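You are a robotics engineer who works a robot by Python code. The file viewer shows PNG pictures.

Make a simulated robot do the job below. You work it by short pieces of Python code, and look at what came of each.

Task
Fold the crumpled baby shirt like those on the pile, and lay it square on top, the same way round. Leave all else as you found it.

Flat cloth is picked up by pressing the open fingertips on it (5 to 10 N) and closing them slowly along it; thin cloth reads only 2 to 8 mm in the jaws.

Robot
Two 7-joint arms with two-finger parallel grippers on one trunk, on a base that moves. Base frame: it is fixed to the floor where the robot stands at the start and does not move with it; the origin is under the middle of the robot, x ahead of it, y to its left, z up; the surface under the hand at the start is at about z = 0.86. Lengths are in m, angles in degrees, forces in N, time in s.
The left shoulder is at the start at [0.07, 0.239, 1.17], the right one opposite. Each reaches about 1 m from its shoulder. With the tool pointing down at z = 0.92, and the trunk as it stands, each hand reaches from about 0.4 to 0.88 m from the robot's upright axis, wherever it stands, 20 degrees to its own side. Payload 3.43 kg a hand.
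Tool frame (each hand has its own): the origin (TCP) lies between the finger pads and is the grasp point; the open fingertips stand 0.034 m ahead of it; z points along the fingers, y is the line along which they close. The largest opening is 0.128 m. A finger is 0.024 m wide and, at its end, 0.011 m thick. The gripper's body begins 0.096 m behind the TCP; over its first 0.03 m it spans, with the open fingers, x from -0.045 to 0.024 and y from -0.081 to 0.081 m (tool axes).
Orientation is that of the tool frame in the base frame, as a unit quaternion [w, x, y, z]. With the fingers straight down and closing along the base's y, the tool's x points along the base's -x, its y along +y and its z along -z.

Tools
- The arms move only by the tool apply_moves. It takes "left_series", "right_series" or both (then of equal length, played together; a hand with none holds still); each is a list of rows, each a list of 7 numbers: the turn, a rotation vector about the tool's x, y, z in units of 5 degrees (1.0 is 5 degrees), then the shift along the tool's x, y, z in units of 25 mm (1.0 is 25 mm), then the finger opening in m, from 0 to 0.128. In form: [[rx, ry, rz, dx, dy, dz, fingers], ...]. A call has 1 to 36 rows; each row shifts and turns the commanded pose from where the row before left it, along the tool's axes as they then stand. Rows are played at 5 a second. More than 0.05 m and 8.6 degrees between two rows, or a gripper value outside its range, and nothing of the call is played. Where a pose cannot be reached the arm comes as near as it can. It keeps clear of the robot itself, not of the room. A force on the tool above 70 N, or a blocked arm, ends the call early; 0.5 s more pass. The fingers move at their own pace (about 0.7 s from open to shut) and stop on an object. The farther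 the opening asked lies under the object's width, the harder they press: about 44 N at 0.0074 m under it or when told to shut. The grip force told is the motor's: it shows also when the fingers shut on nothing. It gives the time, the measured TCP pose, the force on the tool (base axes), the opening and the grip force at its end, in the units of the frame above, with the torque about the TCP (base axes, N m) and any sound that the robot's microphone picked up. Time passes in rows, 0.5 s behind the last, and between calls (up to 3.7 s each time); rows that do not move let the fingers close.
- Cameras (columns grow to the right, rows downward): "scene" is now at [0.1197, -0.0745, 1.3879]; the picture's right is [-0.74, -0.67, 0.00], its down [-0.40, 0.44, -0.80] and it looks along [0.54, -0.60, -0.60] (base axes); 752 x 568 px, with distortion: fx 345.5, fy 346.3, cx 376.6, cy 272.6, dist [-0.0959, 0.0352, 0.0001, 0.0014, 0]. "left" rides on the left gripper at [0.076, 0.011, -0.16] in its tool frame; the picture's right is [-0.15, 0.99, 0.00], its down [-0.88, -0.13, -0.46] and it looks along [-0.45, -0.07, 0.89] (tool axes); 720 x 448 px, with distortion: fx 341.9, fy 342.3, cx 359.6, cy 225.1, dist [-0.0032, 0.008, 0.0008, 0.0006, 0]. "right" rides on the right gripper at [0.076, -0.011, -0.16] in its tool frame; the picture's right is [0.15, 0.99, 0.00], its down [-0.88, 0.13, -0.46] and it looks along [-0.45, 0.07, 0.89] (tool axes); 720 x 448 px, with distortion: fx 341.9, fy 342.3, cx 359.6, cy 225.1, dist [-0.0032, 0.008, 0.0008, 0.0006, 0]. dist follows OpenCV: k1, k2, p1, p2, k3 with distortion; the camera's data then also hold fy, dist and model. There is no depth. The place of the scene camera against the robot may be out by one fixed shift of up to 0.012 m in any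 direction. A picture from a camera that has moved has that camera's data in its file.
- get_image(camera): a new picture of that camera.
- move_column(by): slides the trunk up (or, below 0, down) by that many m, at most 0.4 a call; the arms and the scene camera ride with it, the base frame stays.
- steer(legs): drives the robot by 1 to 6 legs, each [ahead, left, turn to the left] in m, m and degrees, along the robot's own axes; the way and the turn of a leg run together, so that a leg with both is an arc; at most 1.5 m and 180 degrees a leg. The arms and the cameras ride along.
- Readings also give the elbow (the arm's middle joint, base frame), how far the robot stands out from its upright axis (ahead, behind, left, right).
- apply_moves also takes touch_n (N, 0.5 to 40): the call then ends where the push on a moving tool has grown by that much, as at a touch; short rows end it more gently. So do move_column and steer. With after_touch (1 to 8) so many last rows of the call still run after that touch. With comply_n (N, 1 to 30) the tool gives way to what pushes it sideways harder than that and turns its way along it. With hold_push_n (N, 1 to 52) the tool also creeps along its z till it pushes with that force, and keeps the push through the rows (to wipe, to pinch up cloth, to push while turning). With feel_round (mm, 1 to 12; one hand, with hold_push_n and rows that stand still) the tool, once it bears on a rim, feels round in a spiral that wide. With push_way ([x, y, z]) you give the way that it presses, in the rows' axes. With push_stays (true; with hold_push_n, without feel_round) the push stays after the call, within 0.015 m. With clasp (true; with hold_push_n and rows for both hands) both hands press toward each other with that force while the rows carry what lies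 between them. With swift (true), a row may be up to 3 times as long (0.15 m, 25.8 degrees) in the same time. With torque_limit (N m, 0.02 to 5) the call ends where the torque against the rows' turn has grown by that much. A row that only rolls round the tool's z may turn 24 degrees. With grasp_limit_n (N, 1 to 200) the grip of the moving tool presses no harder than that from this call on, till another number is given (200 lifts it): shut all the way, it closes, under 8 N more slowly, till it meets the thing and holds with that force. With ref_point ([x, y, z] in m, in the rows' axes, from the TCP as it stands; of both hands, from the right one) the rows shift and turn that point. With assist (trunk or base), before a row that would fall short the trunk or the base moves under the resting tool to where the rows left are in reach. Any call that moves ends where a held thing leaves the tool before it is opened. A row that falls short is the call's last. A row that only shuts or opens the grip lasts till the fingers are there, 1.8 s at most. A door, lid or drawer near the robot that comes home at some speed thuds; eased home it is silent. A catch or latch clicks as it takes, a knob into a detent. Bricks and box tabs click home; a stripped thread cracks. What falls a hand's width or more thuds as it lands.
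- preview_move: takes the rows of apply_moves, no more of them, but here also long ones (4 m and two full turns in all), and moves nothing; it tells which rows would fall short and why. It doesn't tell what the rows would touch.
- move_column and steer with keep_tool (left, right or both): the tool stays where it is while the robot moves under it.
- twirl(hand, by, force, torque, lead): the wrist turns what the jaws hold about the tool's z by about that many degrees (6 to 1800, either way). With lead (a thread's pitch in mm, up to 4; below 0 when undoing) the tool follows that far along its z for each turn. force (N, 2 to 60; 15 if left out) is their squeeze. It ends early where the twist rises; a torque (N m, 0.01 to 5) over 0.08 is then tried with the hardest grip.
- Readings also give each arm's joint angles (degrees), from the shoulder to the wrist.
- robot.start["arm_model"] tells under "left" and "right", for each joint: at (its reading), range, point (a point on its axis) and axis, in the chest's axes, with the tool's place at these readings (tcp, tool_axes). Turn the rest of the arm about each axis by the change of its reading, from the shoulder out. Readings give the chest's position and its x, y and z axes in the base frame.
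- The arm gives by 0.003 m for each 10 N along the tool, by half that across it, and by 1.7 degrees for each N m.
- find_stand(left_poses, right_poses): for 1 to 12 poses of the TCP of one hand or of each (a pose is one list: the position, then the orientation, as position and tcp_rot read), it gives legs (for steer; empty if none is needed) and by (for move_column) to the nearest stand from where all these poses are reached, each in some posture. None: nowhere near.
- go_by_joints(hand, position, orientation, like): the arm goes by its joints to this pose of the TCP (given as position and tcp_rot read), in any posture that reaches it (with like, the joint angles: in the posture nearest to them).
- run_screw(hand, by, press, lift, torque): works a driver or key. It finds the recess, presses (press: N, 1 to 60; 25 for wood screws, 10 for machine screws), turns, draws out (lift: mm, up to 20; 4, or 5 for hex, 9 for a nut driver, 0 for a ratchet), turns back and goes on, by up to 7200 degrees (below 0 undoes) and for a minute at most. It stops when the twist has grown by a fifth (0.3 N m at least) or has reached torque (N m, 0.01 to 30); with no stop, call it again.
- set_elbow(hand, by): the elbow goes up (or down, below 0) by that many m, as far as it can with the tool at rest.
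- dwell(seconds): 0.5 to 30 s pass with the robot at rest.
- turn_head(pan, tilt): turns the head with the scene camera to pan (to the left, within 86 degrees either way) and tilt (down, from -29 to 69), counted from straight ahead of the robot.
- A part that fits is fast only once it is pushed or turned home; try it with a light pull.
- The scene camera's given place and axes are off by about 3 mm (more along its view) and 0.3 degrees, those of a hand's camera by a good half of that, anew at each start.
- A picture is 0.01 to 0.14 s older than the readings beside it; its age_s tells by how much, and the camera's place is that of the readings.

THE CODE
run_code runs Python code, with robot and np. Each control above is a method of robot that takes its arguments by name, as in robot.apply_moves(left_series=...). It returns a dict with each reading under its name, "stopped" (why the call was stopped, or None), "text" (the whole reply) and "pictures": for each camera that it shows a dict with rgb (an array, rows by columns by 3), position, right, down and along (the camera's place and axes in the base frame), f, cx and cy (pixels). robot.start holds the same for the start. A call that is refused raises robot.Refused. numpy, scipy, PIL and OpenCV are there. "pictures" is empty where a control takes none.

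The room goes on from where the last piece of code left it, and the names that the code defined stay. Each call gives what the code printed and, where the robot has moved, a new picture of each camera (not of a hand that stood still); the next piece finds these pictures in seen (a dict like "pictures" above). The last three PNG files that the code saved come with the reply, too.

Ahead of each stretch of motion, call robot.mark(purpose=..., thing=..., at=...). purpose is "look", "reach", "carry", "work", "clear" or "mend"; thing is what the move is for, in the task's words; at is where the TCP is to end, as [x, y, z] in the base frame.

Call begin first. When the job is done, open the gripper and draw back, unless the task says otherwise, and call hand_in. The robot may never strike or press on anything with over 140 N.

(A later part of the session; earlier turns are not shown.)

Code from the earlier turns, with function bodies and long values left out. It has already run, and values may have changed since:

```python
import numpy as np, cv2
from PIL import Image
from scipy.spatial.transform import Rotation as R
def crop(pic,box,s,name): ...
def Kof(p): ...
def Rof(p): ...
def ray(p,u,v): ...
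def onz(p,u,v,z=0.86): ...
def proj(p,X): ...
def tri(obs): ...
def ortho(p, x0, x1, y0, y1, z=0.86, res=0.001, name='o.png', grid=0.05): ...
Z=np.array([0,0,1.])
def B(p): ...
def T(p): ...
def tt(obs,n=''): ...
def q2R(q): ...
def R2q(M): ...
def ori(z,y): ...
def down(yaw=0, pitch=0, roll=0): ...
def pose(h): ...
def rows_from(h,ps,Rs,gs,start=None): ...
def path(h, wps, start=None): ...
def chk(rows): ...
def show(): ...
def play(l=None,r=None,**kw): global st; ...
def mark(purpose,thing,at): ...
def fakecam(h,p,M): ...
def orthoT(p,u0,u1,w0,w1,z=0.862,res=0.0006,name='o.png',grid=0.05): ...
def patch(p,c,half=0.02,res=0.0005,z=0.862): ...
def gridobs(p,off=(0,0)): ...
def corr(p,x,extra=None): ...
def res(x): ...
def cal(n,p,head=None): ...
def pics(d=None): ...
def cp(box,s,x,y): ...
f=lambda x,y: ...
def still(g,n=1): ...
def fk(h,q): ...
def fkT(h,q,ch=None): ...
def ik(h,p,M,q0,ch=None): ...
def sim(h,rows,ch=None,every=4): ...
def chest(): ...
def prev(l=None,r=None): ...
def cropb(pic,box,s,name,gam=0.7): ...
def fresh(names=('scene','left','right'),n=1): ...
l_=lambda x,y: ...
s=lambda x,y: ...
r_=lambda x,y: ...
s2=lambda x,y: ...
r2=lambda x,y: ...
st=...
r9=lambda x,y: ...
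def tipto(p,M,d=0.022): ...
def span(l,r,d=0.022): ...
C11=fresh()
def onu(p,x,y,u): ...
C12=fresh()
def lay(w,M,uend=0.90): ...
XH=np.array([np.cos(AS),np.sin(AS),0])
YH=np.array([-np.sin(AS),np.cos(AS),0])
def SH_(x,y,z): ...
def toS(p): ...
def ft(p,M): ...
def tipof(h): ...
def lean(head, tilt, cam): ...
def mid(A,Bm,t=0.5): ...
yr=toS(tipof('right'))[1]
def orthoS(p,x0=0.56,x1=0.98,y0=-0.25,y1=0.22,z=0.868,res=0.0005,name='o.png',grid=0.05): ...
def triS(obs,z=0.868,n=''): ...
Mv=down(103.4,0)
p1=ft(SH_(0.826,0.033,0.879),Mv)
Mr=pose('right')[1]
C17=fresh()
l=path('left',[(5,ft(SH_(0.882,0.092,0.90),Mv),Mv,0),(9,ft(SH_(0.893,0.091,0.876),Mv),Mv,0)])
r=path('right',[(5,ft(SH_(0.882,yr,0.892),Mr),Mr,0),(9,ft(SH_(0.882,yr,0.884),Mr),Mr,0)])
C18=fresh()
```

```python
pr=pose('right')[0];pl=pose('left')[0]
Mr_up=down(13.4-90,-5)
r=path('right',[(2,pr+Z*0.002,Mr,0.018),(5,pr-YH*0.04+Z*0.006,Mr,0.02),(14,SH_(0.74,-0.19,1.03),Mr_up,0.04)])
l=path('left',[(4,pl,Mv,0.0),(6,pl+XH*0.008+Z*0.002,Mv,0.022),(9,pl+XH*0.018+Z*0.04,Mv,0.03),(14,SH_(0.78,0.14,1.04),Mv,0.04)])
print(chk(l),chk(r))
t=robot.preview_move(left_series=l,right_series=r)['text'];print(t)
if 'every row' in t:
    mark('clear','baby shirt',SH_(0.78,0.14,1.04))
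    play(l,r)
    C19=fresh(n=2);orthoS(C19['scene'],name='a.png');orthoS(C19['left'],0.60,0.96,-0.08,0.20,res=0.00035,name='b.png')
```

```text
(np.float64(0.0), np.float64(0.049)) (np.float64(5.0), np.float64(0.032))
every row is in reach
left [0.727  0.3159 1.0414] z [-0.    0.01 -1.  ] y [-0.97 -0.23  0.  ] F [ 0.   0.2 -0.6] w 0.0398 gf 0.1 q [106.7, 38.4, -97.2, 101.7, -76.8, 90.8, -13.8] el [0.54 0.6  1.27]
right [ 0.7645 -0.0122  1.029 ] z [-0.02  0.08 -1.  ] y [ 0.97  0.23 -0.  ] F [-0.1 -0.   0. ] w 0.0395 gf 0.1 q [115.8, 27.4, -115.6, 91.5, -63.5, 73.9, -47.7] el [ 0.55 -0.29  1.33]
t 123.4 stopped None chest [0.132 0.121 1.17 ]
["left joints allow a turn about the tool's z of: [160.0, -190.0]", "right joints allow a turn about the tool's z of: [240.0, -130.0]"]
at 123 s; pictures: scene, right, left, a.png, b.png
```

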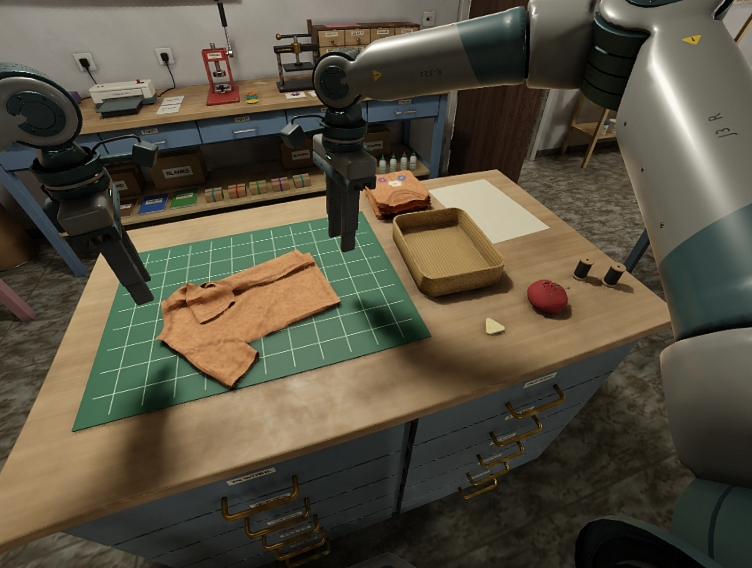

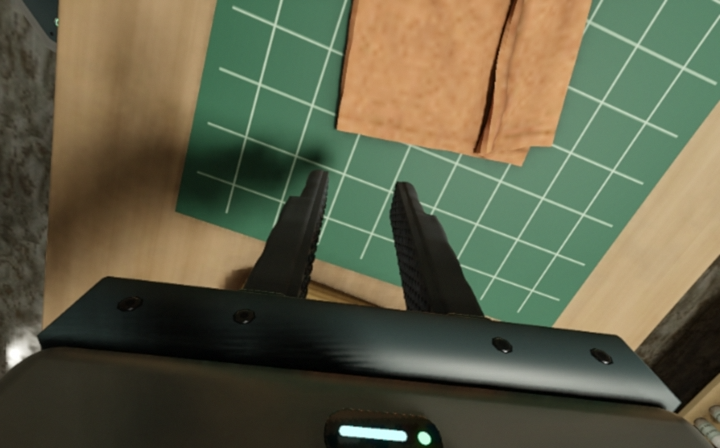

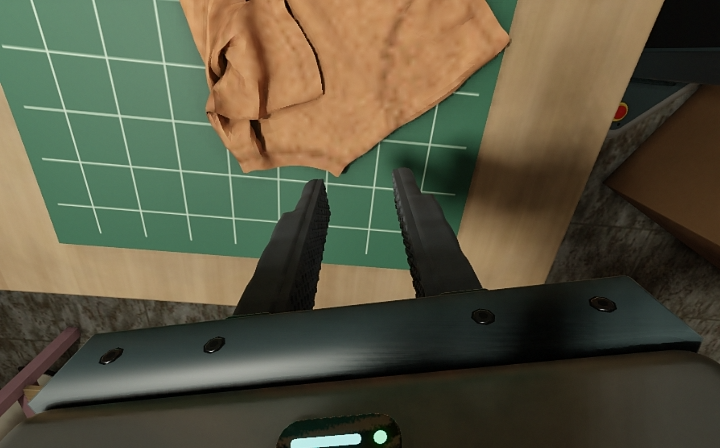

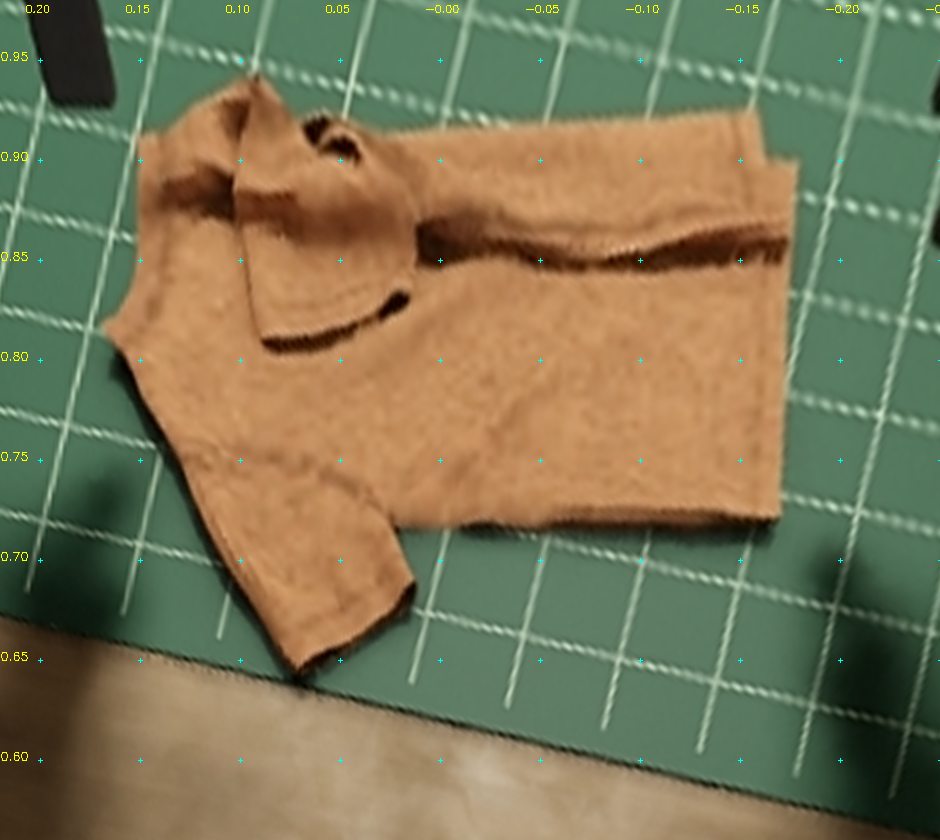

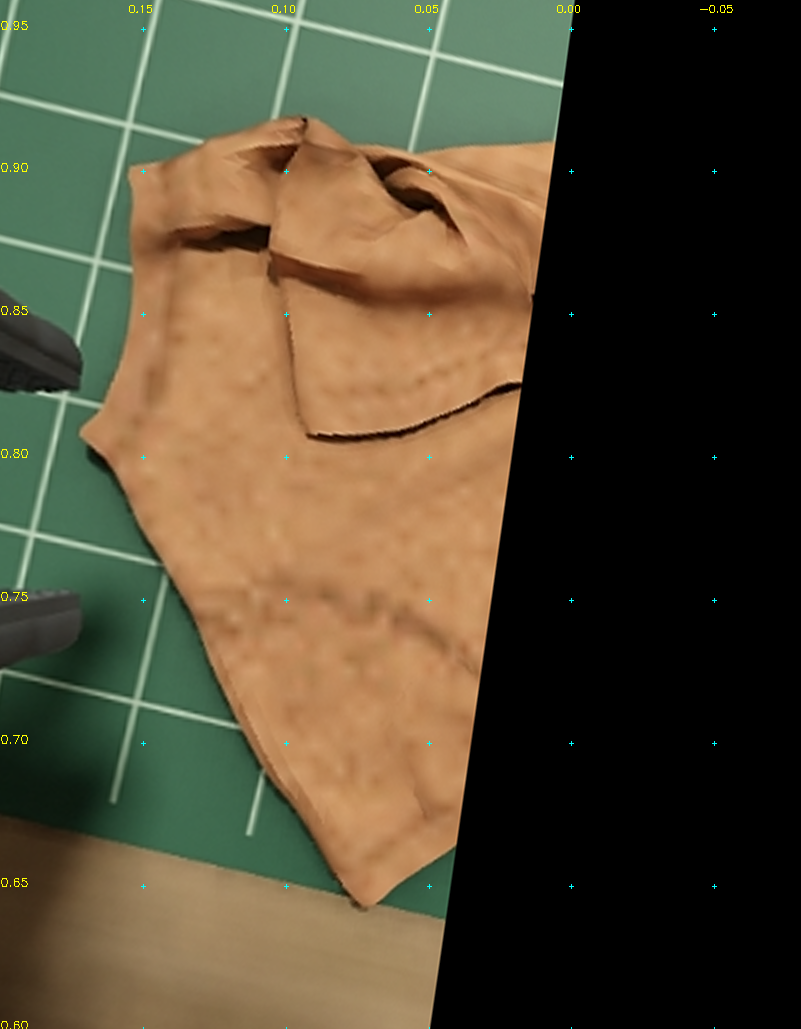

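```python
def rotS(axis,deg): return R.from_rotvec(np.array(axis)*np.radians(deg)).as_matrix()
nL=XH*0.819+YH*0.573
MlP=rotS(np.cross(nL,Z),4)@down(138.4);MrP=rotS(np.cross(XH,Z),4)@down(13.4-90)
print(MlP[:,2].round(2),MrP[:,2].round(2))
cL=SH_(0.660,0.048,0.875)+nL*0.006;cR=SH_(0.726,-0.154,0.875)
l=path('left',[(7,ft(cL+Z*0.035,MlP),MlP,0.034),(10,ft(cL,MlP),MlP,0.034)])
r=path('right',[(7,ft(cR+Z*0.035,MrP),MrP,0.034),(10,ft(cR,MrP),MrP,0.034)])
t=robot.preview_move(left_series=l,right_series=r)['text'];print(t,chk(l),chk(r))
if 'every row' in t:
    mark('reach','near cuff and hem corner of the baby shirt',ft(cL,MlP))
    play(l,r)
```

```text
[ 0.05  0.05 -1.  ] [ 0.07  0.02 -1.  ]
every row is in reach (np.float64(5.0), np.float64(0.038)) (np.float64(0.9), np.float64(0.015))
left [0.633  0.2004 0.9098] z [ 0.05  0.05 -1.  ] y [-0.66 -0.75 -0.06] F [-0.4  0.2  0.6] w 0.0347 gf 0.0 q [99.3, 26.1, -105.1, 118.5, -90.7, 79.2, 50.7] el [0.59 0.52 1.22]
right [0.7402 0.0174 0.9098] z [ 0.07  0.01 -1.  ] y [0.97 0.23 0.07] F [0.5 0.6 1. ] w 0.0344 gf 0.1 q [110.4, 22.3, -123.3, 101.2, -78.7, 60.5, -32.0] el [ 0.58 -0.26  1.3 ]
t 126.0 stopped None chest [0.131 0.121 1.169]
["left joints allow a turn about the tool's z of: [220.0, -120.0]", "right joints allow a turn about the tool's z of: [210.0, -140.0]"]
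at 126 s; pictures: scene, right, left
```

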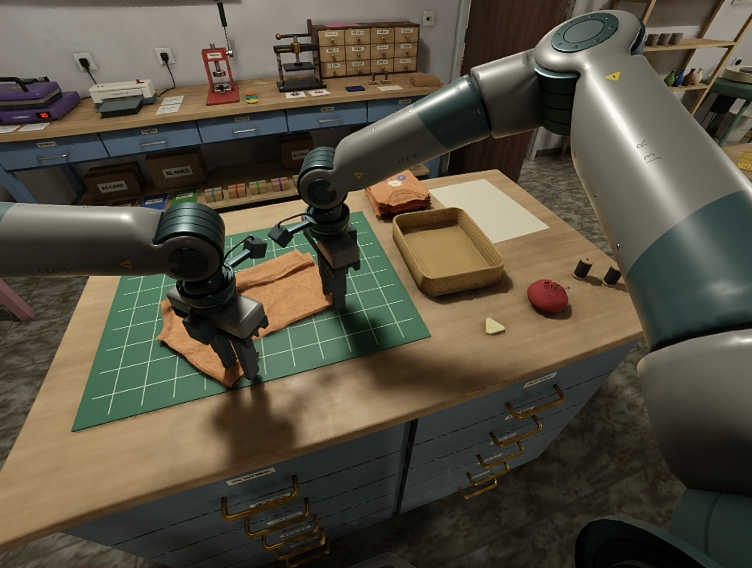

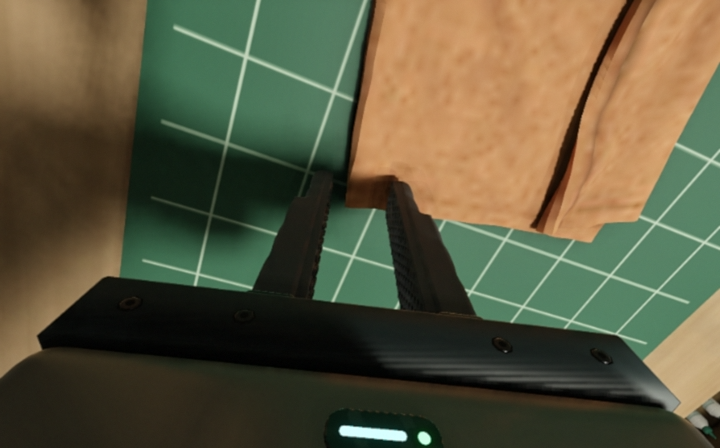

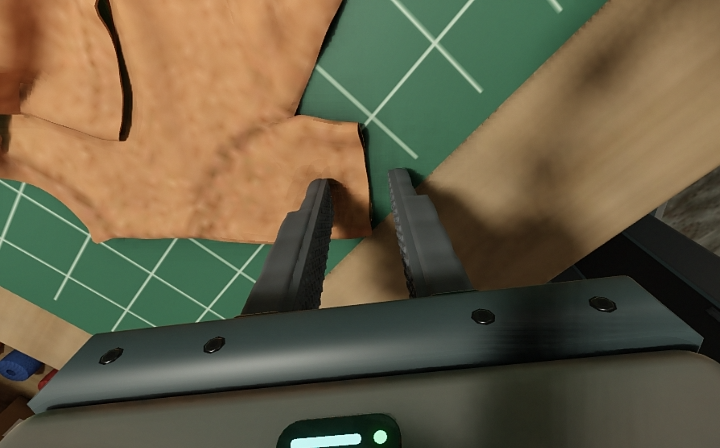

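```python
def pinchrows(w0,ysign,dz=0.008,n=6,wait=4,shift=0.013):
    rows=[[0,0,0,0,0,dz/2/0.025,w0]]*2+[[0,0,0,0,0,0,w0]]*wait
    for k in range(n): rows.append([0,0,0,0,ysign*shift/n/0.025,0,max(0.0,w0*(1-(k+1)/n))])
    return rows+[[0,0,0,0,0,0,0.0]]
play(pinchrows(0.034,-1),pinchrows(0.034,+1),hold_push_n=6)
print(toS(tipof('left')).round(4),toS(tipof('right')).round(4))
```

```text
left [0.6425 0.2117 0.8981] z [ 0.05  0.05 -1.  ] y [-0.66 -0.75 -0.07] F [-1.4 -0.9  4.5] w 0.003 gf 43.9 q [98.1, 27.2, -105.7, 117.3, -91.9, 78.9, 48.5] el [0.59 0.53 1.22]
right [0.7524 0.0208 0.8986] z [ 0.07  0.02 -1.  ] y [0.97 0.23 0.07] F [-1.9  0.2  5.7] w 0.0025 gf 43.5 q [108.5, 21.5, -122.9, 98.0, -78.7, 60.5, -34.0] el [ 0.59 -0.25  1.28]
t 128.9 stopped None chest [0.129 0.121 1.17 ]
["left joints allow a turn about the tool's z of: [220.0, -120.0]", "right joints allow a turn about the tool's z of: [210.0, -130.0]"]
[0.676  0.0584 0.8642] [ 0.7391 -0.1541  0.8647]
at 129 s; pictures: scene, right, left
```

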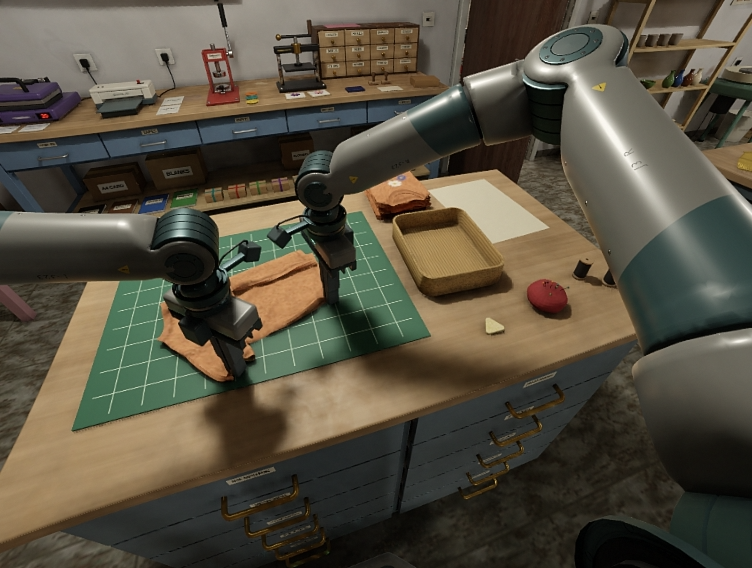

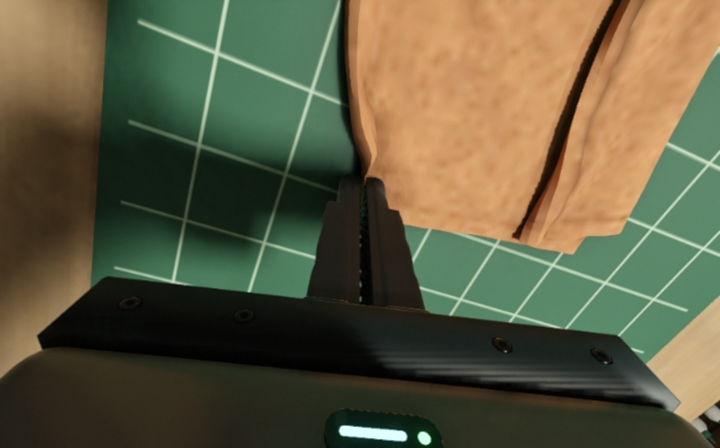

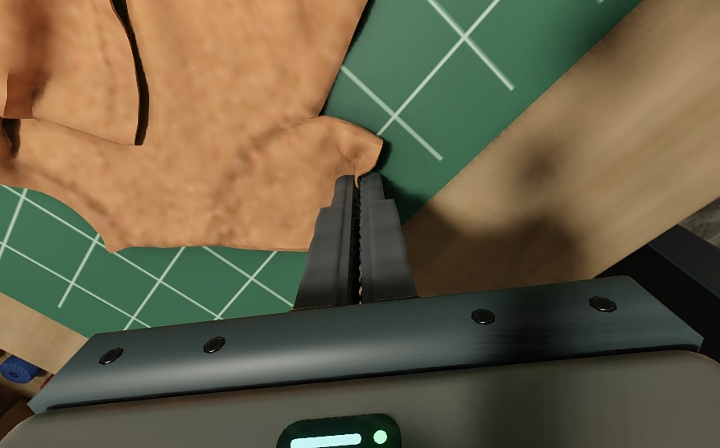

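```python
L0=pose('left')[1];R0=pose('right')[1]
nL2=XH*0.819-YH*0.573
MlE=rotS(np.cross(nL2,Z),-8)@down(68.4);MrE=rotS(np.cross(XH,Z),-22)@down(13.4-90,-12)
print(MlE[:,2].round(2),MrE[:,2].round(2))
def wp(k,n,p,A,Bm): M=mid(A,Bm,k/n);return (k,ft(p,M),M,0.0)
N=18
l=path('left',[wp(4,N,SH_(0.715,0.058,0.908),L0,MlE),wp(9,N,SH_(0.776,0.059,0.954),L0,MlE),wp(14,N,SH_(0.836,0.060,0.920),L0,MlE),wp(N,N,SH_(0.868,0.060,0.888),L0,MlE)])
r=path('right',[wp(4,N,SH_(0.752,-0.156,0.884),R0,MrE),wp(9,N,SH_(0.777,-0.157,0.896),R0,MrE),wp(14,N,SH_(0.800,-0.157,0.888),R0,MrE),wp(N,N,SH_(0.813,-0.157,0.877),R0,MrE)])
t=robot.preview_move(left_series=l,right_series=r)['text'];print(t,chk(l),chk(r),span(l,r,0.034))
if 'every row' in t:
    mark('work','fold the near side of the baby shirt',ft(SH_(0.868,0.060,0.888),MlE))
    play(l,r)
    C20=fresh();orthoS(C20['scene'],name='a.png')
```

```text
[-0.13  0.05 -0.99] [-0.4   0.12 -0.91]
every row is in reach (np.float64(4.0), np.float64(0.017)) (np.float64(1.6), np.float64(0.007)) [0.22  0.219 0.219 0.218 0.219 0.22  0.222 0.223 0.224 0.224 0.223 0.222
 0.222 0.222 0.223 0.223 0.224 0.224]
left [0.8356 0.258  0.9201] z [-0.13  0.05 -0.99] y [-0.92  0.37  0.14] F [-0.5  0.1  0.7] w 0.0028 gf 43.6 q [93.8, 19.7, -99.5, 68.0, -80.3, 90.7, -64.0] el [0.61 0.48 1.19]
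right [0.8416 0.0314 0.9055] z [-0.4   0.11 -0.91] y [ 0.9   0.22 -0.37] F [ 0.1 -0.2  0.3] w 0.0025 gf 44.0 q [92.7, 4.8, -113.0, 36.0, -52.7, 96.9, -73.4] el [ 0.62 -0.13  1.17]
t 134.2 stopped None chest [0.132 0.121 1.169]
["left joints allow a turn about the tool's z of: [100.0, -240.0]", "right joints allow a turn about the tool's z of: [250.0, -100.0]"]
at 134 s; pictures: scene, right, left, a.png
```

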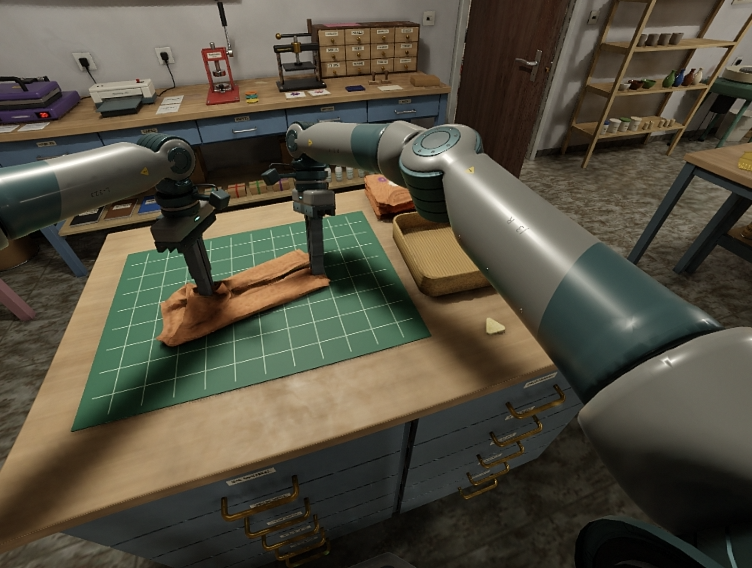

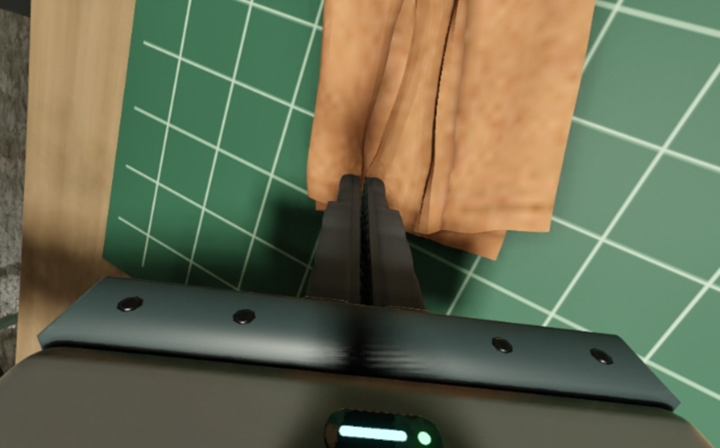

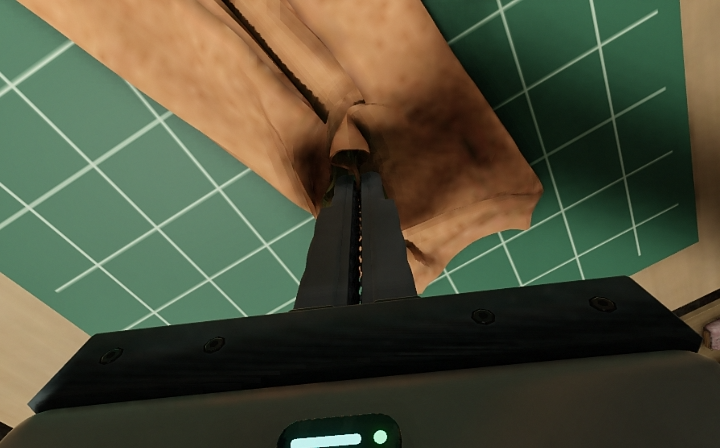

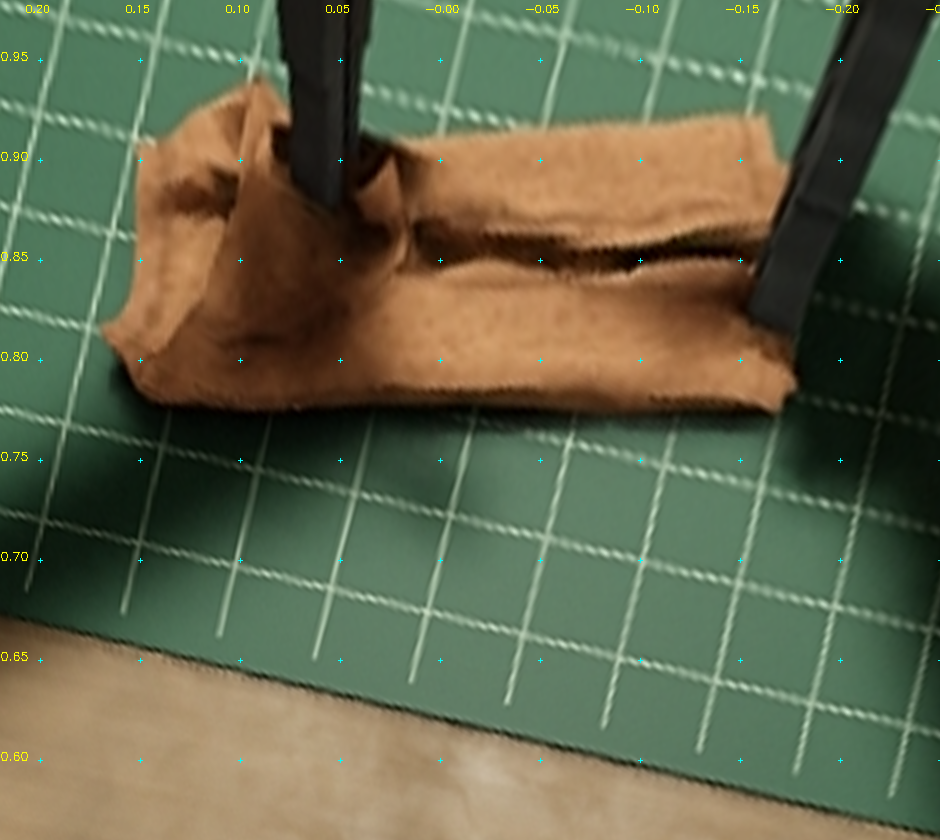

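```python
pl,Ml=pose('left');pr,Mr=pose('right')
l=path('left',[(2,pl+nL2*0.008,Ml,0.02),(5,pl+nL2*0.028+Z*0.012,Ml,0.025),(12,SH_(0.875,0.125,1.0),Mv,0.04)])
r=path('right',[(2,pr+XH*0.008+Z*0.004,Mr,0.02),(5,pr+XH*0.022+Z*0.014,Mr@R.from_euler('x',0,degrees=True).as_matrix(),0.022),(12,SH_(0.86,-0.19,1.0),down(13.4-70,0),0.035)])
t=robot.preview_move(left_series=l,right_series=r)['text'];print(t,chk(l),chk(r))
if 'every row' not in t:
    M5=mid(Mr,down(13.4-90),0.3)
    r=path('right',[(2,ft(tipof('right')+XH*0.008+Z*0.004,mid(Mr,M5)),mid(Mr,M5),0.02),(5,ft(tipof('right')+XH*0.022+Z*0.012,M5),M5,0.022),(12,SH_(0.86,-0.19,1.0),down(13.4-70,0),0.035)])
    t=robot.preview_move(left_series=l,right_series=r)['text'];print(t)
if 'every row' in t:
    mark('clear','baby shirt',SH_(0.875,0.125,1.0))
    play(l,r)
    C21=fresh(n=2);orthoS(C21['scene'],0.70,0.98,-0.22,0.22,name='a.png',res=0.0004);orthoS(C21['left'],0.74,0.96,-0.02,0.20,res=0.00025,name='b.png')
```

```text
right hand would fall short: row 5 (row 5: the arm is stretched; short by 0.006 m and 0.0 degrees; another posture of the arm reaches the last pose; with assist the robot looks for a place from which the rows are in reach) (np.float64(5.1), np.float64(0.026)) (np.float64(4.7), np.float64(0.018))
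every row is in reach
left [0.8224 0.3235 0.9984] z [-0.  0. -1.] y [-0.97 -0.24  0.  ] F [0.9 0.4 0.1] w 0.0398 gf 0.0 q [101.1, 31.8, -98.2, 81.6, -80.5, 89.1, -27.1] el [0.57 0.56 1.24]
right [0.88   0.015  0.9992] z [-0.01  0.   -1.  ] y [ 0.84  0.55 -0.  ] F [ 0.  -0.1 -0.6] w 0.0345 gf 0.1 q [106.7, 12.8, -114.6, 60.0, -65.3, 80.8, -81.9] el [ 0.6  -0.19  1.28]
t 137.9 stopped None chest [0.132 0.122 1.169]
["left joints allow a turn about the tool's z of: [140.0, -200.0]", "right joints allow a turn about the tool's z of: [260.0, -90.0]"]
at 138 s; pictures: scene, right, left, a.png, b.png
```

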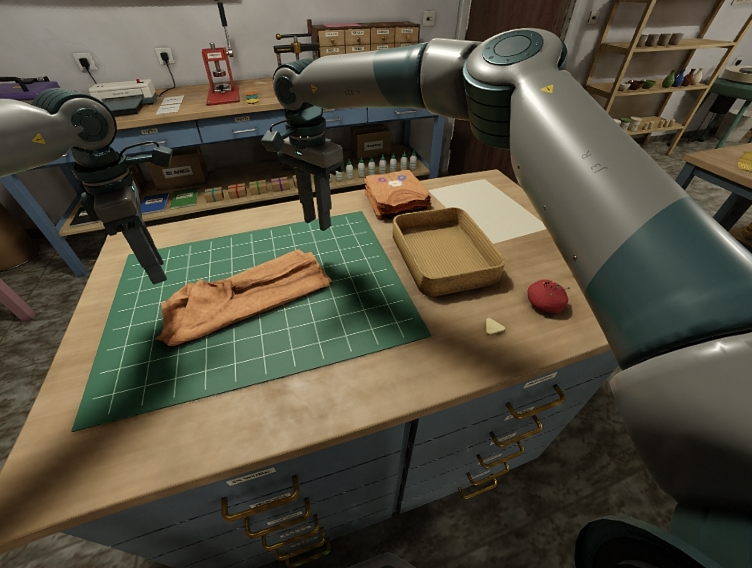

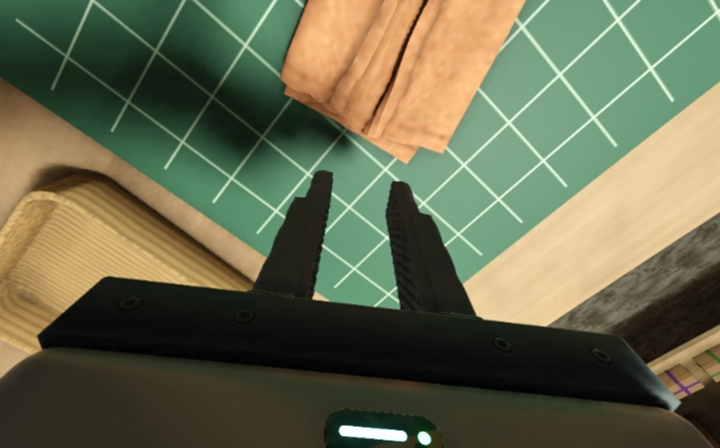

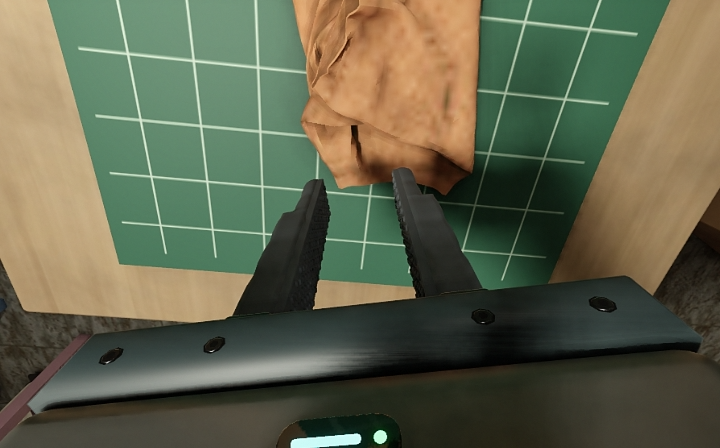

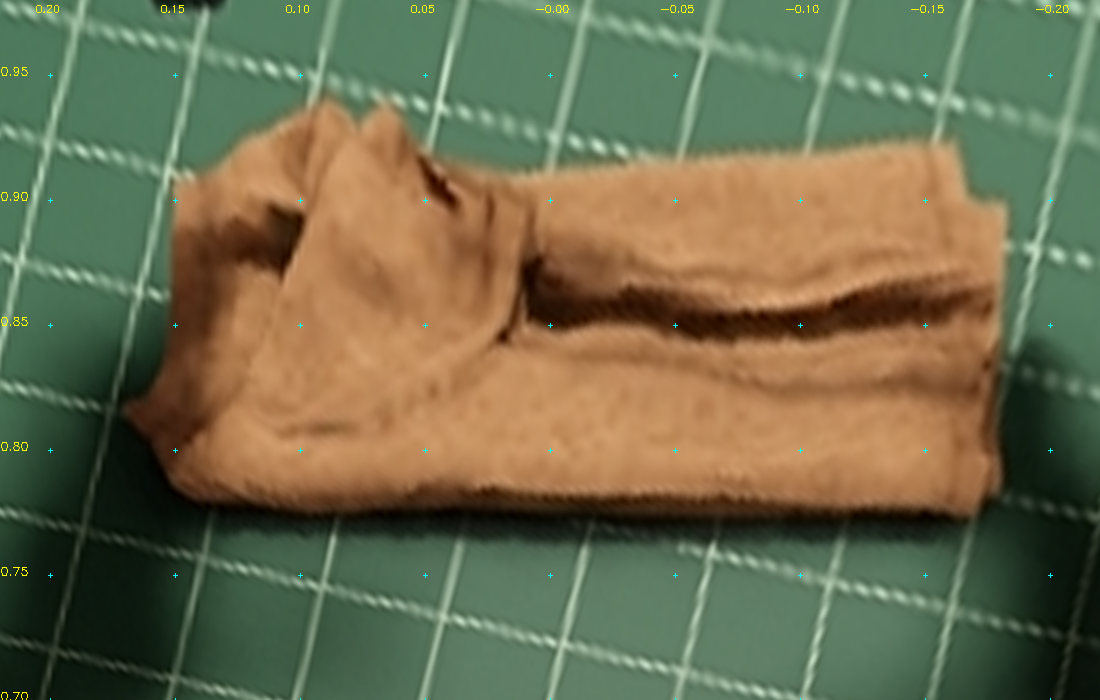

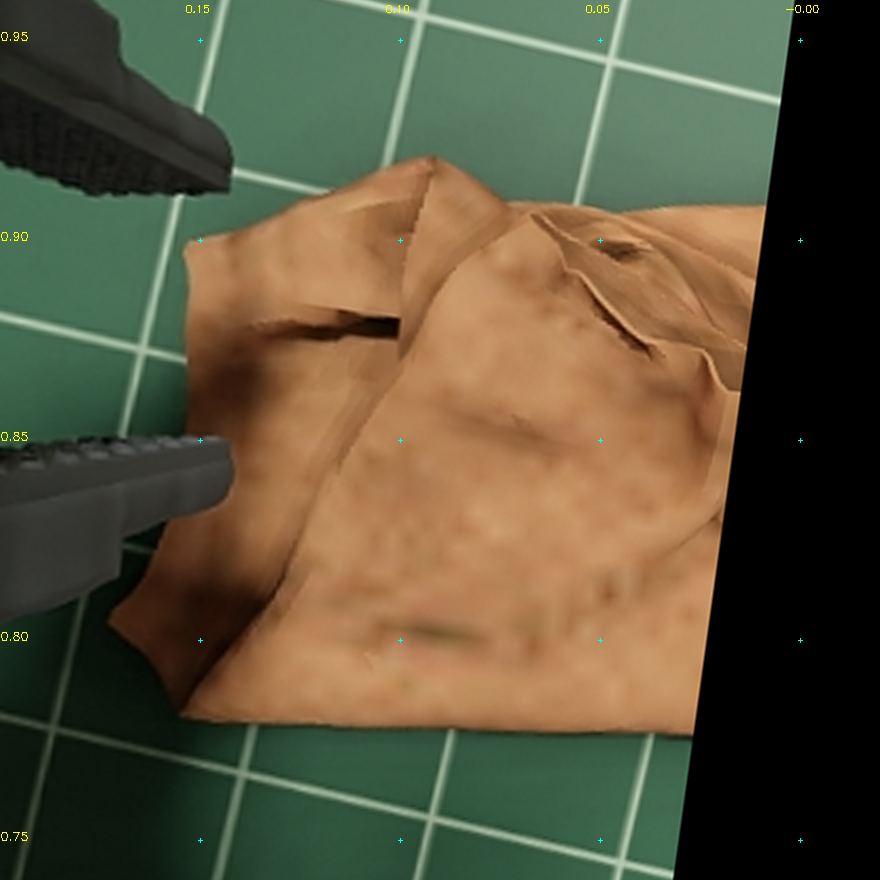

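```python
c0,A0=chest()
def tiltS(M,ax,ay):
    # ax: fingers point toward +x of the shirt, ay: toward +y
    return rotS(np.cross(XH,Z),ax)@rotS(np.cross(YH,Z),ay)@M
ML=lambda ay=0:tiltS(down(13.4),9,ay); MR=lambda ay=0:tiltS(down(193.4),-3,ay)
def pileM(side,tilt,splay):
    M=down(-90) if side=='left' else down(90)
    return rotS([0,-1,0],tilt)@rotS([1,0,0],-splay if side=='left' else splay)@M
for dw in (0,0.08,0.15):
    ch=(c0+np.array([0,dw,0]),A0);print('shift',dw)
    ql=[99,26,-100,90,-85,85,-100];qr=[105,15,-115,60,-65,75,20]
    for n,y,z,ay in [('hem',-0.15,0.865,0),('top',0,1.01,-8),('collar',0.14,0.88,-15),('collar0',0.14,0.865,0)]:
        ql,el=ik('left',ft(SH_(0.797,y,z),ML(ay)),ML(ay),ql,ch);qr,er=ik('right',ft(SH_(0.895,y,z),MR(ay)),MR(ay),qr,ch)
        pl_=fkT('left',ql,ch)[2];pr_=fkT('right',qr,ch)[2]
        seg=lambda a,b:np.array([a+(b-a)*t for t in np.linspace(0,1,15)])
        dmin=np.linalg.norm(seg(pl_[3],pl_[5])[:,None]-seg(pr_[3],pr_[5])[None],axis=2).min()
        print(n,ql.round(0),round(el,1),qr.round(0),round(er,1),'forearms',dmin.round(3))
for du in (0,0.03):
    ch=(np.array([c0[0]+du,-0.24,c0[2]]),A0)
    ql=[97,25,-112,90,-120,60,-147];qr=[102,29,-121,90,-120,53,160]
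    for n,u,z,tl in [('touch',1.13,1.07,55),('mid',1.06,0.99,52),('end',0.995,0.935,45)]:
        a,b=pileM('left',tl,6),pileM('right',tl,6)
        ql,el=ik('left',ft((u,-0.19,z),a),a,ql,ch);qr,er=ik('right',ft((u,-0.29,z),b),b,qr,ch)
        print(du,n,ql.round(0),round(el,1),qr.round(0),round(er,1))
print(pileM('left',50,6).round(2),pileM('right',50,6).round(2))
```

```text
shift 0
hem [  93.    0. -102.   71.  -92.   79.  -95.] 0.0 [  95.    0. -117.   38.  -64.   81.   20.] 0.0 forearms 0.048
top [104.  26. -94.  97. -85.  82. -95.] 0.0 [100. -23. -94.  12. -87. 101.  20.] 5.8 forearms 0.045
collar [  93.   49.  -98.  112.  -96.   67. -103.] 0.0 [  88.  -23.  -90.   35. -102.   88.   44.] 49.7 forearms 0.097
collar0 [  95.   39. -103.  108.  -98.   78.  -96.] 0.0 [ 87. -23. -90.  27. -91.  83.  37.] 26.2 forearms 0.08
shift 0.08
hem [  92.  -11. -102.   57.  -90.   80.  -98.] 0.0 [  97.   10. -118.   46.  -65.   79.   18.] 0.0 forearms 0.048
top [104.  16. -94.  91. -86.  82. -92.] 0.0 [ 107.   -7. -117.   39.  -63.   93.   27.] 0.0 forearms 0.06
collar [ 93.  39. -98. 111. -99.  68. -94.] 0.0 [  88.  -23.  -90.   28. -102.   96.   36.] 14.1 forearms 0.08
collar0 [  95.   29. -103.  105.  -98.   79.  -89.] 0.0 [ 86. -19. -84.  27. -97.  92.  32.] 0.0 forearms 0.068
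shift 0.15
hem [  86.  -23.  -90.   38. -102.   85. -104.] 2.6 [  97.   16. -119.   49.  -66.   78.   14.] 0.0 forearms 0.046
top [ 95.   7. -81.  84. -95.  93. -90.] 0.0 [ 110.    2. -118.   51.  -63.   90.   28.] 0.0 forearms 0.063
collar [  81.   30.  -83.  108. -106.   80.  -90.] 0.0 [  98.  -17. -122.   39.  -68.   87.   37.] 0.0 forearms 0.083
collar0 [  85.   21.  -89.  101. -104.   91.  -87.] 0.0 [  97.   -7. -116.   48.  -64.   78.   36.] 0.0 forearms 0.086
0 touch [ 113.    1. -147.   57. -116.   20. -172.] 26.6 [ 101.    6. -108.   45. -108.   41.  142.] 0.0
0 mid [ 114.    2. -147.   70. -114.   24. -172.] 3.0 [  99.   14. -110.   68. -125.   46.  164.] 0.0
0 end [ 116.    4. -147.   80. -113.   27. -169.] 0.0 [  98.   18. -111.   80. -124.   51.  169.] 0.0
0.03 touch [ 117.    2. -147.   64. -114.   22. -172.] 17.3 [ 104.   10. -111.   57. -114.   42.  153.] 0.0
0.03 mid [ 117.    4. -146.   77. -119.   27. -166.] 0.0 [ 101.   17. -112.   77. -128.   48.  171.] 0.0
0.03 end [ 117.    6. -145.   88. -121.   30. -161.] 0.0 [  96.   21. -107.   87. -129.   56.  172.] 0.0
[[ 0.08  0.64  0.76]
 [ 0.99  0.   -0.1 ]
 [-0.07  0.77 -0.64]] [[ 0.08 -0.64  0.76]
 [-0.99  0.    0.1 ]
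 [-0.07 -0.77 -0.64]]
at 138 s; pictures: none, as the robot has not moved
```

```python
seg=lambda a,b:np.array([a+(b-a)*t for t in np.linspace(0,1,15)])
ML=lambda ay=0,ax=-2:tiltS(down(193.4),ax,ay); MR=lambda ay=0,ax=10:tiltS(down(13.4),ax,ay)
for du,dw in ((0,0),(0,-0.06),(0.015,-0.06),(0.015,-0.12)):
    ch=(c0+np.array([du,dw,0]),A0);print('shift',du,dw)
    ql=[99,10,-100,60,-85,85,50];qr=[105,15,-115,80,-65,75,-140]
    for n,y,z,al,ar in [('hem',-0.15,0.865,0,12),('q',-0.075,0.94,-3,12),('top',0,1.01,-8,8),('collar',0.135,0.89,-22,0)]:
        ql,el=ik('left',ft(SH_(0.897,y,z),ML(al)),ML(al),ql,ch);qr,er=ik('right',ft(SH_(0.795,y,z),MR(ar)),MR(ar),qr,ch)
        pl_=fkT('left',ql,ch)[2];pr_=fkT('right',qr,ch)[2]
        dmin=np.linalg.norm(seg(pl_[3],pl_[5])[:,None]-seg(pr_[3],pr_[5])[None],axis=2).min()
        print(n,ql.round(0),round(el,1),qr.round(0),round(er,1),'forearms',dmin.round(3))
rb=T([*st['robot x, y, heading'][:2],0]);print(rb)
for z in (0.12,0.18):
    print(z,[(T(onz(C12['left'],*uv,z))-rb)[:2].round(3) for uv in [(420,112),(462,53),(545,52),(585,185),(535,221),(465,220)]],[(T(onz(C11['right'],*uv,z))-rb)[:2].round(3) for uv in [(156,48),(222,53),(250,78),(242,205),(218,218),(150,212),(108,162)]])
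```

```text
shift 0 0
hem [ 88. -18. -98.  10. -82.  87.  41.] 6.1 [ 101.   27. -115.   91.  -78.   55. -136.] 0.0 forearms 0.139
q [ 93. -16. -95.   2. -80.  99.  32.] 21.4 [ 107.   20. -112.   91.  -74.   59. -129.] 0.0 forearms 0.129
top [ 98.  -9. -92.   2. -78. 108.  26.] 43.9 [ 114.   10. -109.   86.  -69.   66. -123.] 0.0 forearms 0.118
collar [ 87.   8. -84.   2. -73. 107.   7.] 79.0 [ 106.  -12. -115.   74.  -75.   64. -112.] 0.0 forearms 0.095
shift 0 -0.06
hem [ 89.  -5. -99.  29. -82.  87.  48.] 0.0 [ 101.   20. -115.   88.  -78.   54. -132.] 0.0 forearms 0.148
q [ 96.  11. -96.  53. -79.  88.  55.] 0.0 [ 107.   13. -111.   86.  -73.   59. -126.] 0.0 forearms 0.166
top [101.  23. -93.  64. -76.  90.  55.] 0.0 [ 113.    3. -108.   79.  -69.   67. -122.] 0.0 forearms 0.168
collar [ 87.  46. -90.  77. -74.  74.  42.] 0.0 [ 104.  -21. -114.   61.  -73.   67. -116.] 0.0 forearms 0.179
shift 0.015 -0.06
hem [ 90.  -1. -99.  39. -81.  86.  54.] 0.0 [ 101.   21. -115.   91.  -79.   54. -129.] 0.0 forearms 0.156
q [ 96.  13. -97.  59. -79.  87.  59.] 0.0 [ 107.   14. -111.   90.  -75.   59. -123.] 0.0 forearms 0.169
top [101.  25. -93.  69. -76.  89.  58.] 0.0 [ 113.    3. -107.   83.  -70.   66. -120.] 0.0 forearms 0.171
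collar [ 88.  48. -91.  81. -74.  73.  44.] 0.0 [ 104.  -20. -114.   65.  -74.   67. -113.] 0.0 forearms 0.18
shift 0.015 -0.12
hem [  91.    7. -100.   48.  -81.   85.   54.] 0.0 [ 101.   14. -114.   87.  -79.   54. -126.] 0.0 forearms 0.157
q [ 97.  20. -97.  62. -79.  87.  56.] 0.0 [ 106.    6. -110.   84.  -74.   59. -122.] 0.0 forearms 0.166
top [101.  31. -94.  69. -75.  90.  53.] 0.0 [ 112.   -4. -106.   74.  -69.   68. -120.] 0.0 forearms 0.167
collar [ 88.  51. -91.  76. -72.  75.  36.] 0.0 [  88.  -23.  -90.   56. -101.   82. -114.] 13.0 forearms 0.193
[0.12600537 0.12519942 0.        ]
0.12 [array([ 0.245, -0.157]), array([ 0.072, -0.345]), array([-0.219, -0.305]), array([-0.324,  0.187]), array([-0.135,  0.298]), array([0.122, 0.263])] [array([-0.188,  0.292]), array([0.042, 0.309]), array([0.148, 0.237]), array([ 0.16, -0.23]), array([ 0.075, -0.29 ]), array([-0.176, -0.298]), array([-0.335, -0.131])]
0.18 [array([ 0.254, -0.144]), array([ 0.089, -0.323]), array([-0.189, -0.285]), array([-0.289,  0.184]), array([-0.108,  0.29 ]), array([0.136, 0.256])] [array([-0.156,  0.274]), array([0.064, 0.291]), array([0.165, 0.222]), array([ 0.177, -0.224]), array([ 0.095, -0.282]), array([-0.144, -0.289]), array([-0.296, -0.13 ])]
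at 138 s; pictures: none, as the robot has not moved
```

```python
mark('reach','hem of the baby shirt',SH_(0.795,-0.17,0.91))
st=robot.steer(legs=[[0.008,-0.055,0.0]]);show();print(T([*st['robot x, y, heading'][:2],0]),st['robot x, y, heading'][2])
MrP=tiltS(down(13.4),7,6);nS=XH*0.94+YH*0.33;MlP=rotS(np.cross(nS,Z),-3)@down(122.7)
cR=SH_(0.795,-0.170,0.879);cL=SH_(0.906,0.125,0.888)
l=path('left',[(7,ft(cL+Z*0.03,MlP),MlP,0.028),(11,ft(cL,MlP),MlP,0.028)])
r=path('right',[(8,ft(cR+Z*0.03,MrP),mid(pose('right')[1],MrP,0.85),0.035),(11,ft(cR,MrP),MrP,0.035)])
t=robot.preview_move(left_series=l,right_series=r)['text'];print(t,chk(l),chk(r))
if 'every row' in t:
    play(l,r)
```

```text
left [0.8282 0.2696 1.0002] z [-0.  0. -1.] y [-0.97 -0.24  0.  ] F [ 0.7 -0.3 -0.6] w 0.0398 gf 0.1 q [101.2, 31.9, -98.3, 81.6, -80.5, 89.1, -27.1] el [0.58 0.5  1.24]
right [ 0.8862 -0.0388  0.9997] z [-0.  0. -1.] y [ 0.83  0.55 -0.  ] F [0.7 0.6 0.1] w 0.0345 gf 0.1 q [106.7, 12.7, -114.6, 60.1, -65.3, 80.9, -81.9] el [ 0.61 -0.24  1.28]
t 139.7 stopped None chest [0.139 0.068 1.169]
[0.13346271 0.06519352 0.        ] -25.3
every row is in reach (np.float64(2.7), np.float64(0.017)) (np.float64(7.5), np.float64(0.02))
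left [0.8536 0.3331 0.922 ] z [-0.04 -0.03 -1.  ] y [-0.84 -0.54  0.05] F [-0.4  0.6  0.4] w 0.0277 gf 0.1 q [94.5, 34.6, -99.8, 73.3, -81.8, 84.7, -19.5] el [0.57 0.52 1.19]
right [0.8118 0.0138 0.9135] z [ 0.1   0.13 -0.99] y [-0.24  0.96  0.11] F [1.3 0.1 0.8] w 0.0345 gf 0.1 q [100.6, 20.3, -110.3, 87.3, -80.8, 64.8, -129.5] el [ 0.61 -0.29  1.23]
t 143.1 stopped None chest [0.139 0.067 1.169]
["left joints allow a turn about the tool's z of: [150.0, -190.0]", "right joints allow a turn about the tool's z of: [320.0, -40.0]"]
at 143 s; pictures: scene, right, left
```

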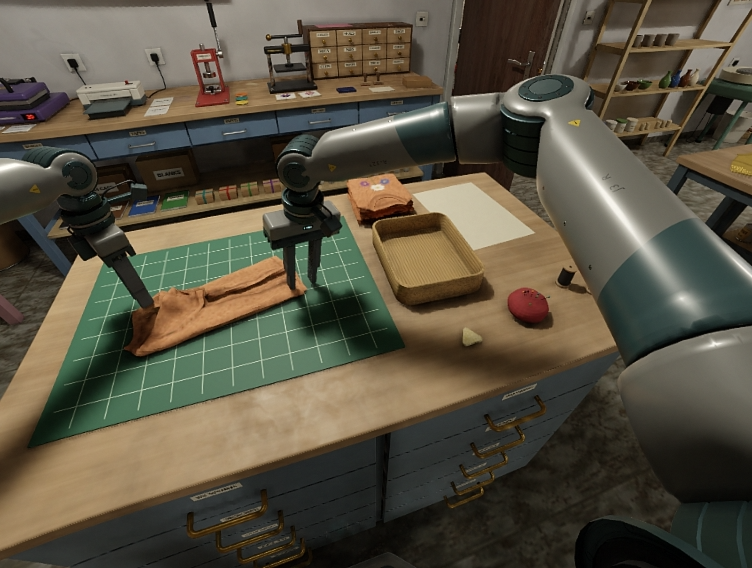

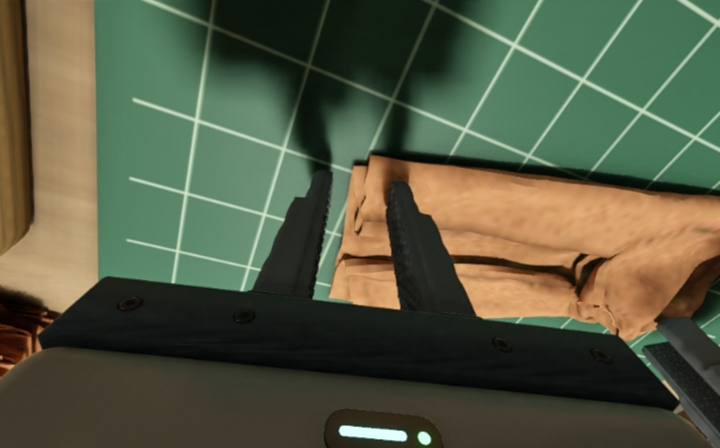

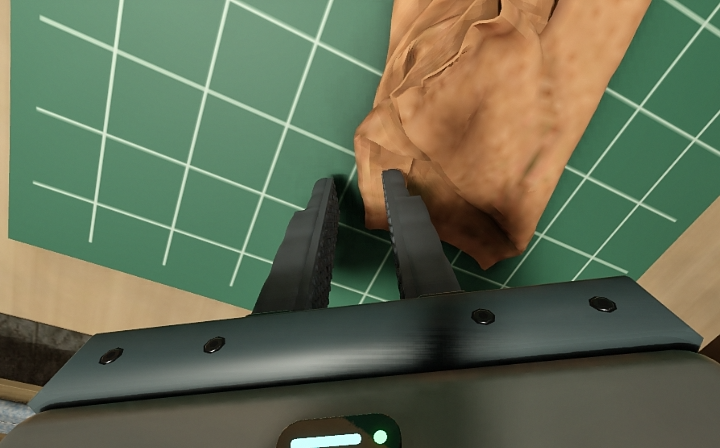

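```python
C22=fresh(n=1)
def fingers(h,im,x1,y1,res):
    p,M=pose(h);w=st[h+'_grip_width'];t=p+M[:,2]*0.034
    for s_ in (-1,1):
        P_=[toS(t+M[:,1]*s_*(w/2+b)+M[:,0]*a) for a,b in ((-.012,0),(.012,0),(.012,.011),(-.012,.011))]
        cv2.polylines(im,[np.array([[(y1-q[1])/res,(x1-q[0])/res] for q in P_]).astype(np.int32)],True,(0,0,255),1)
    return im
Image.fromarray(fingers('right',orthoS(C22['right'],0.75,0.94,-0.23,-0.05,z=0.869,res=0.0002,name=None,grid=0.02),0.94,-0.05,0.0002)).save('a.png')
Image.fromarray(fingers('left',orthoS(C22['left'],0.76,0.95,0.02,0.20,z=0.878,res=0.0002,name=None,grid=0.02),0.95,0.20,0.0002)).save('b.png')
```

```text
at 143 s; pictures: a.png, b.png
```

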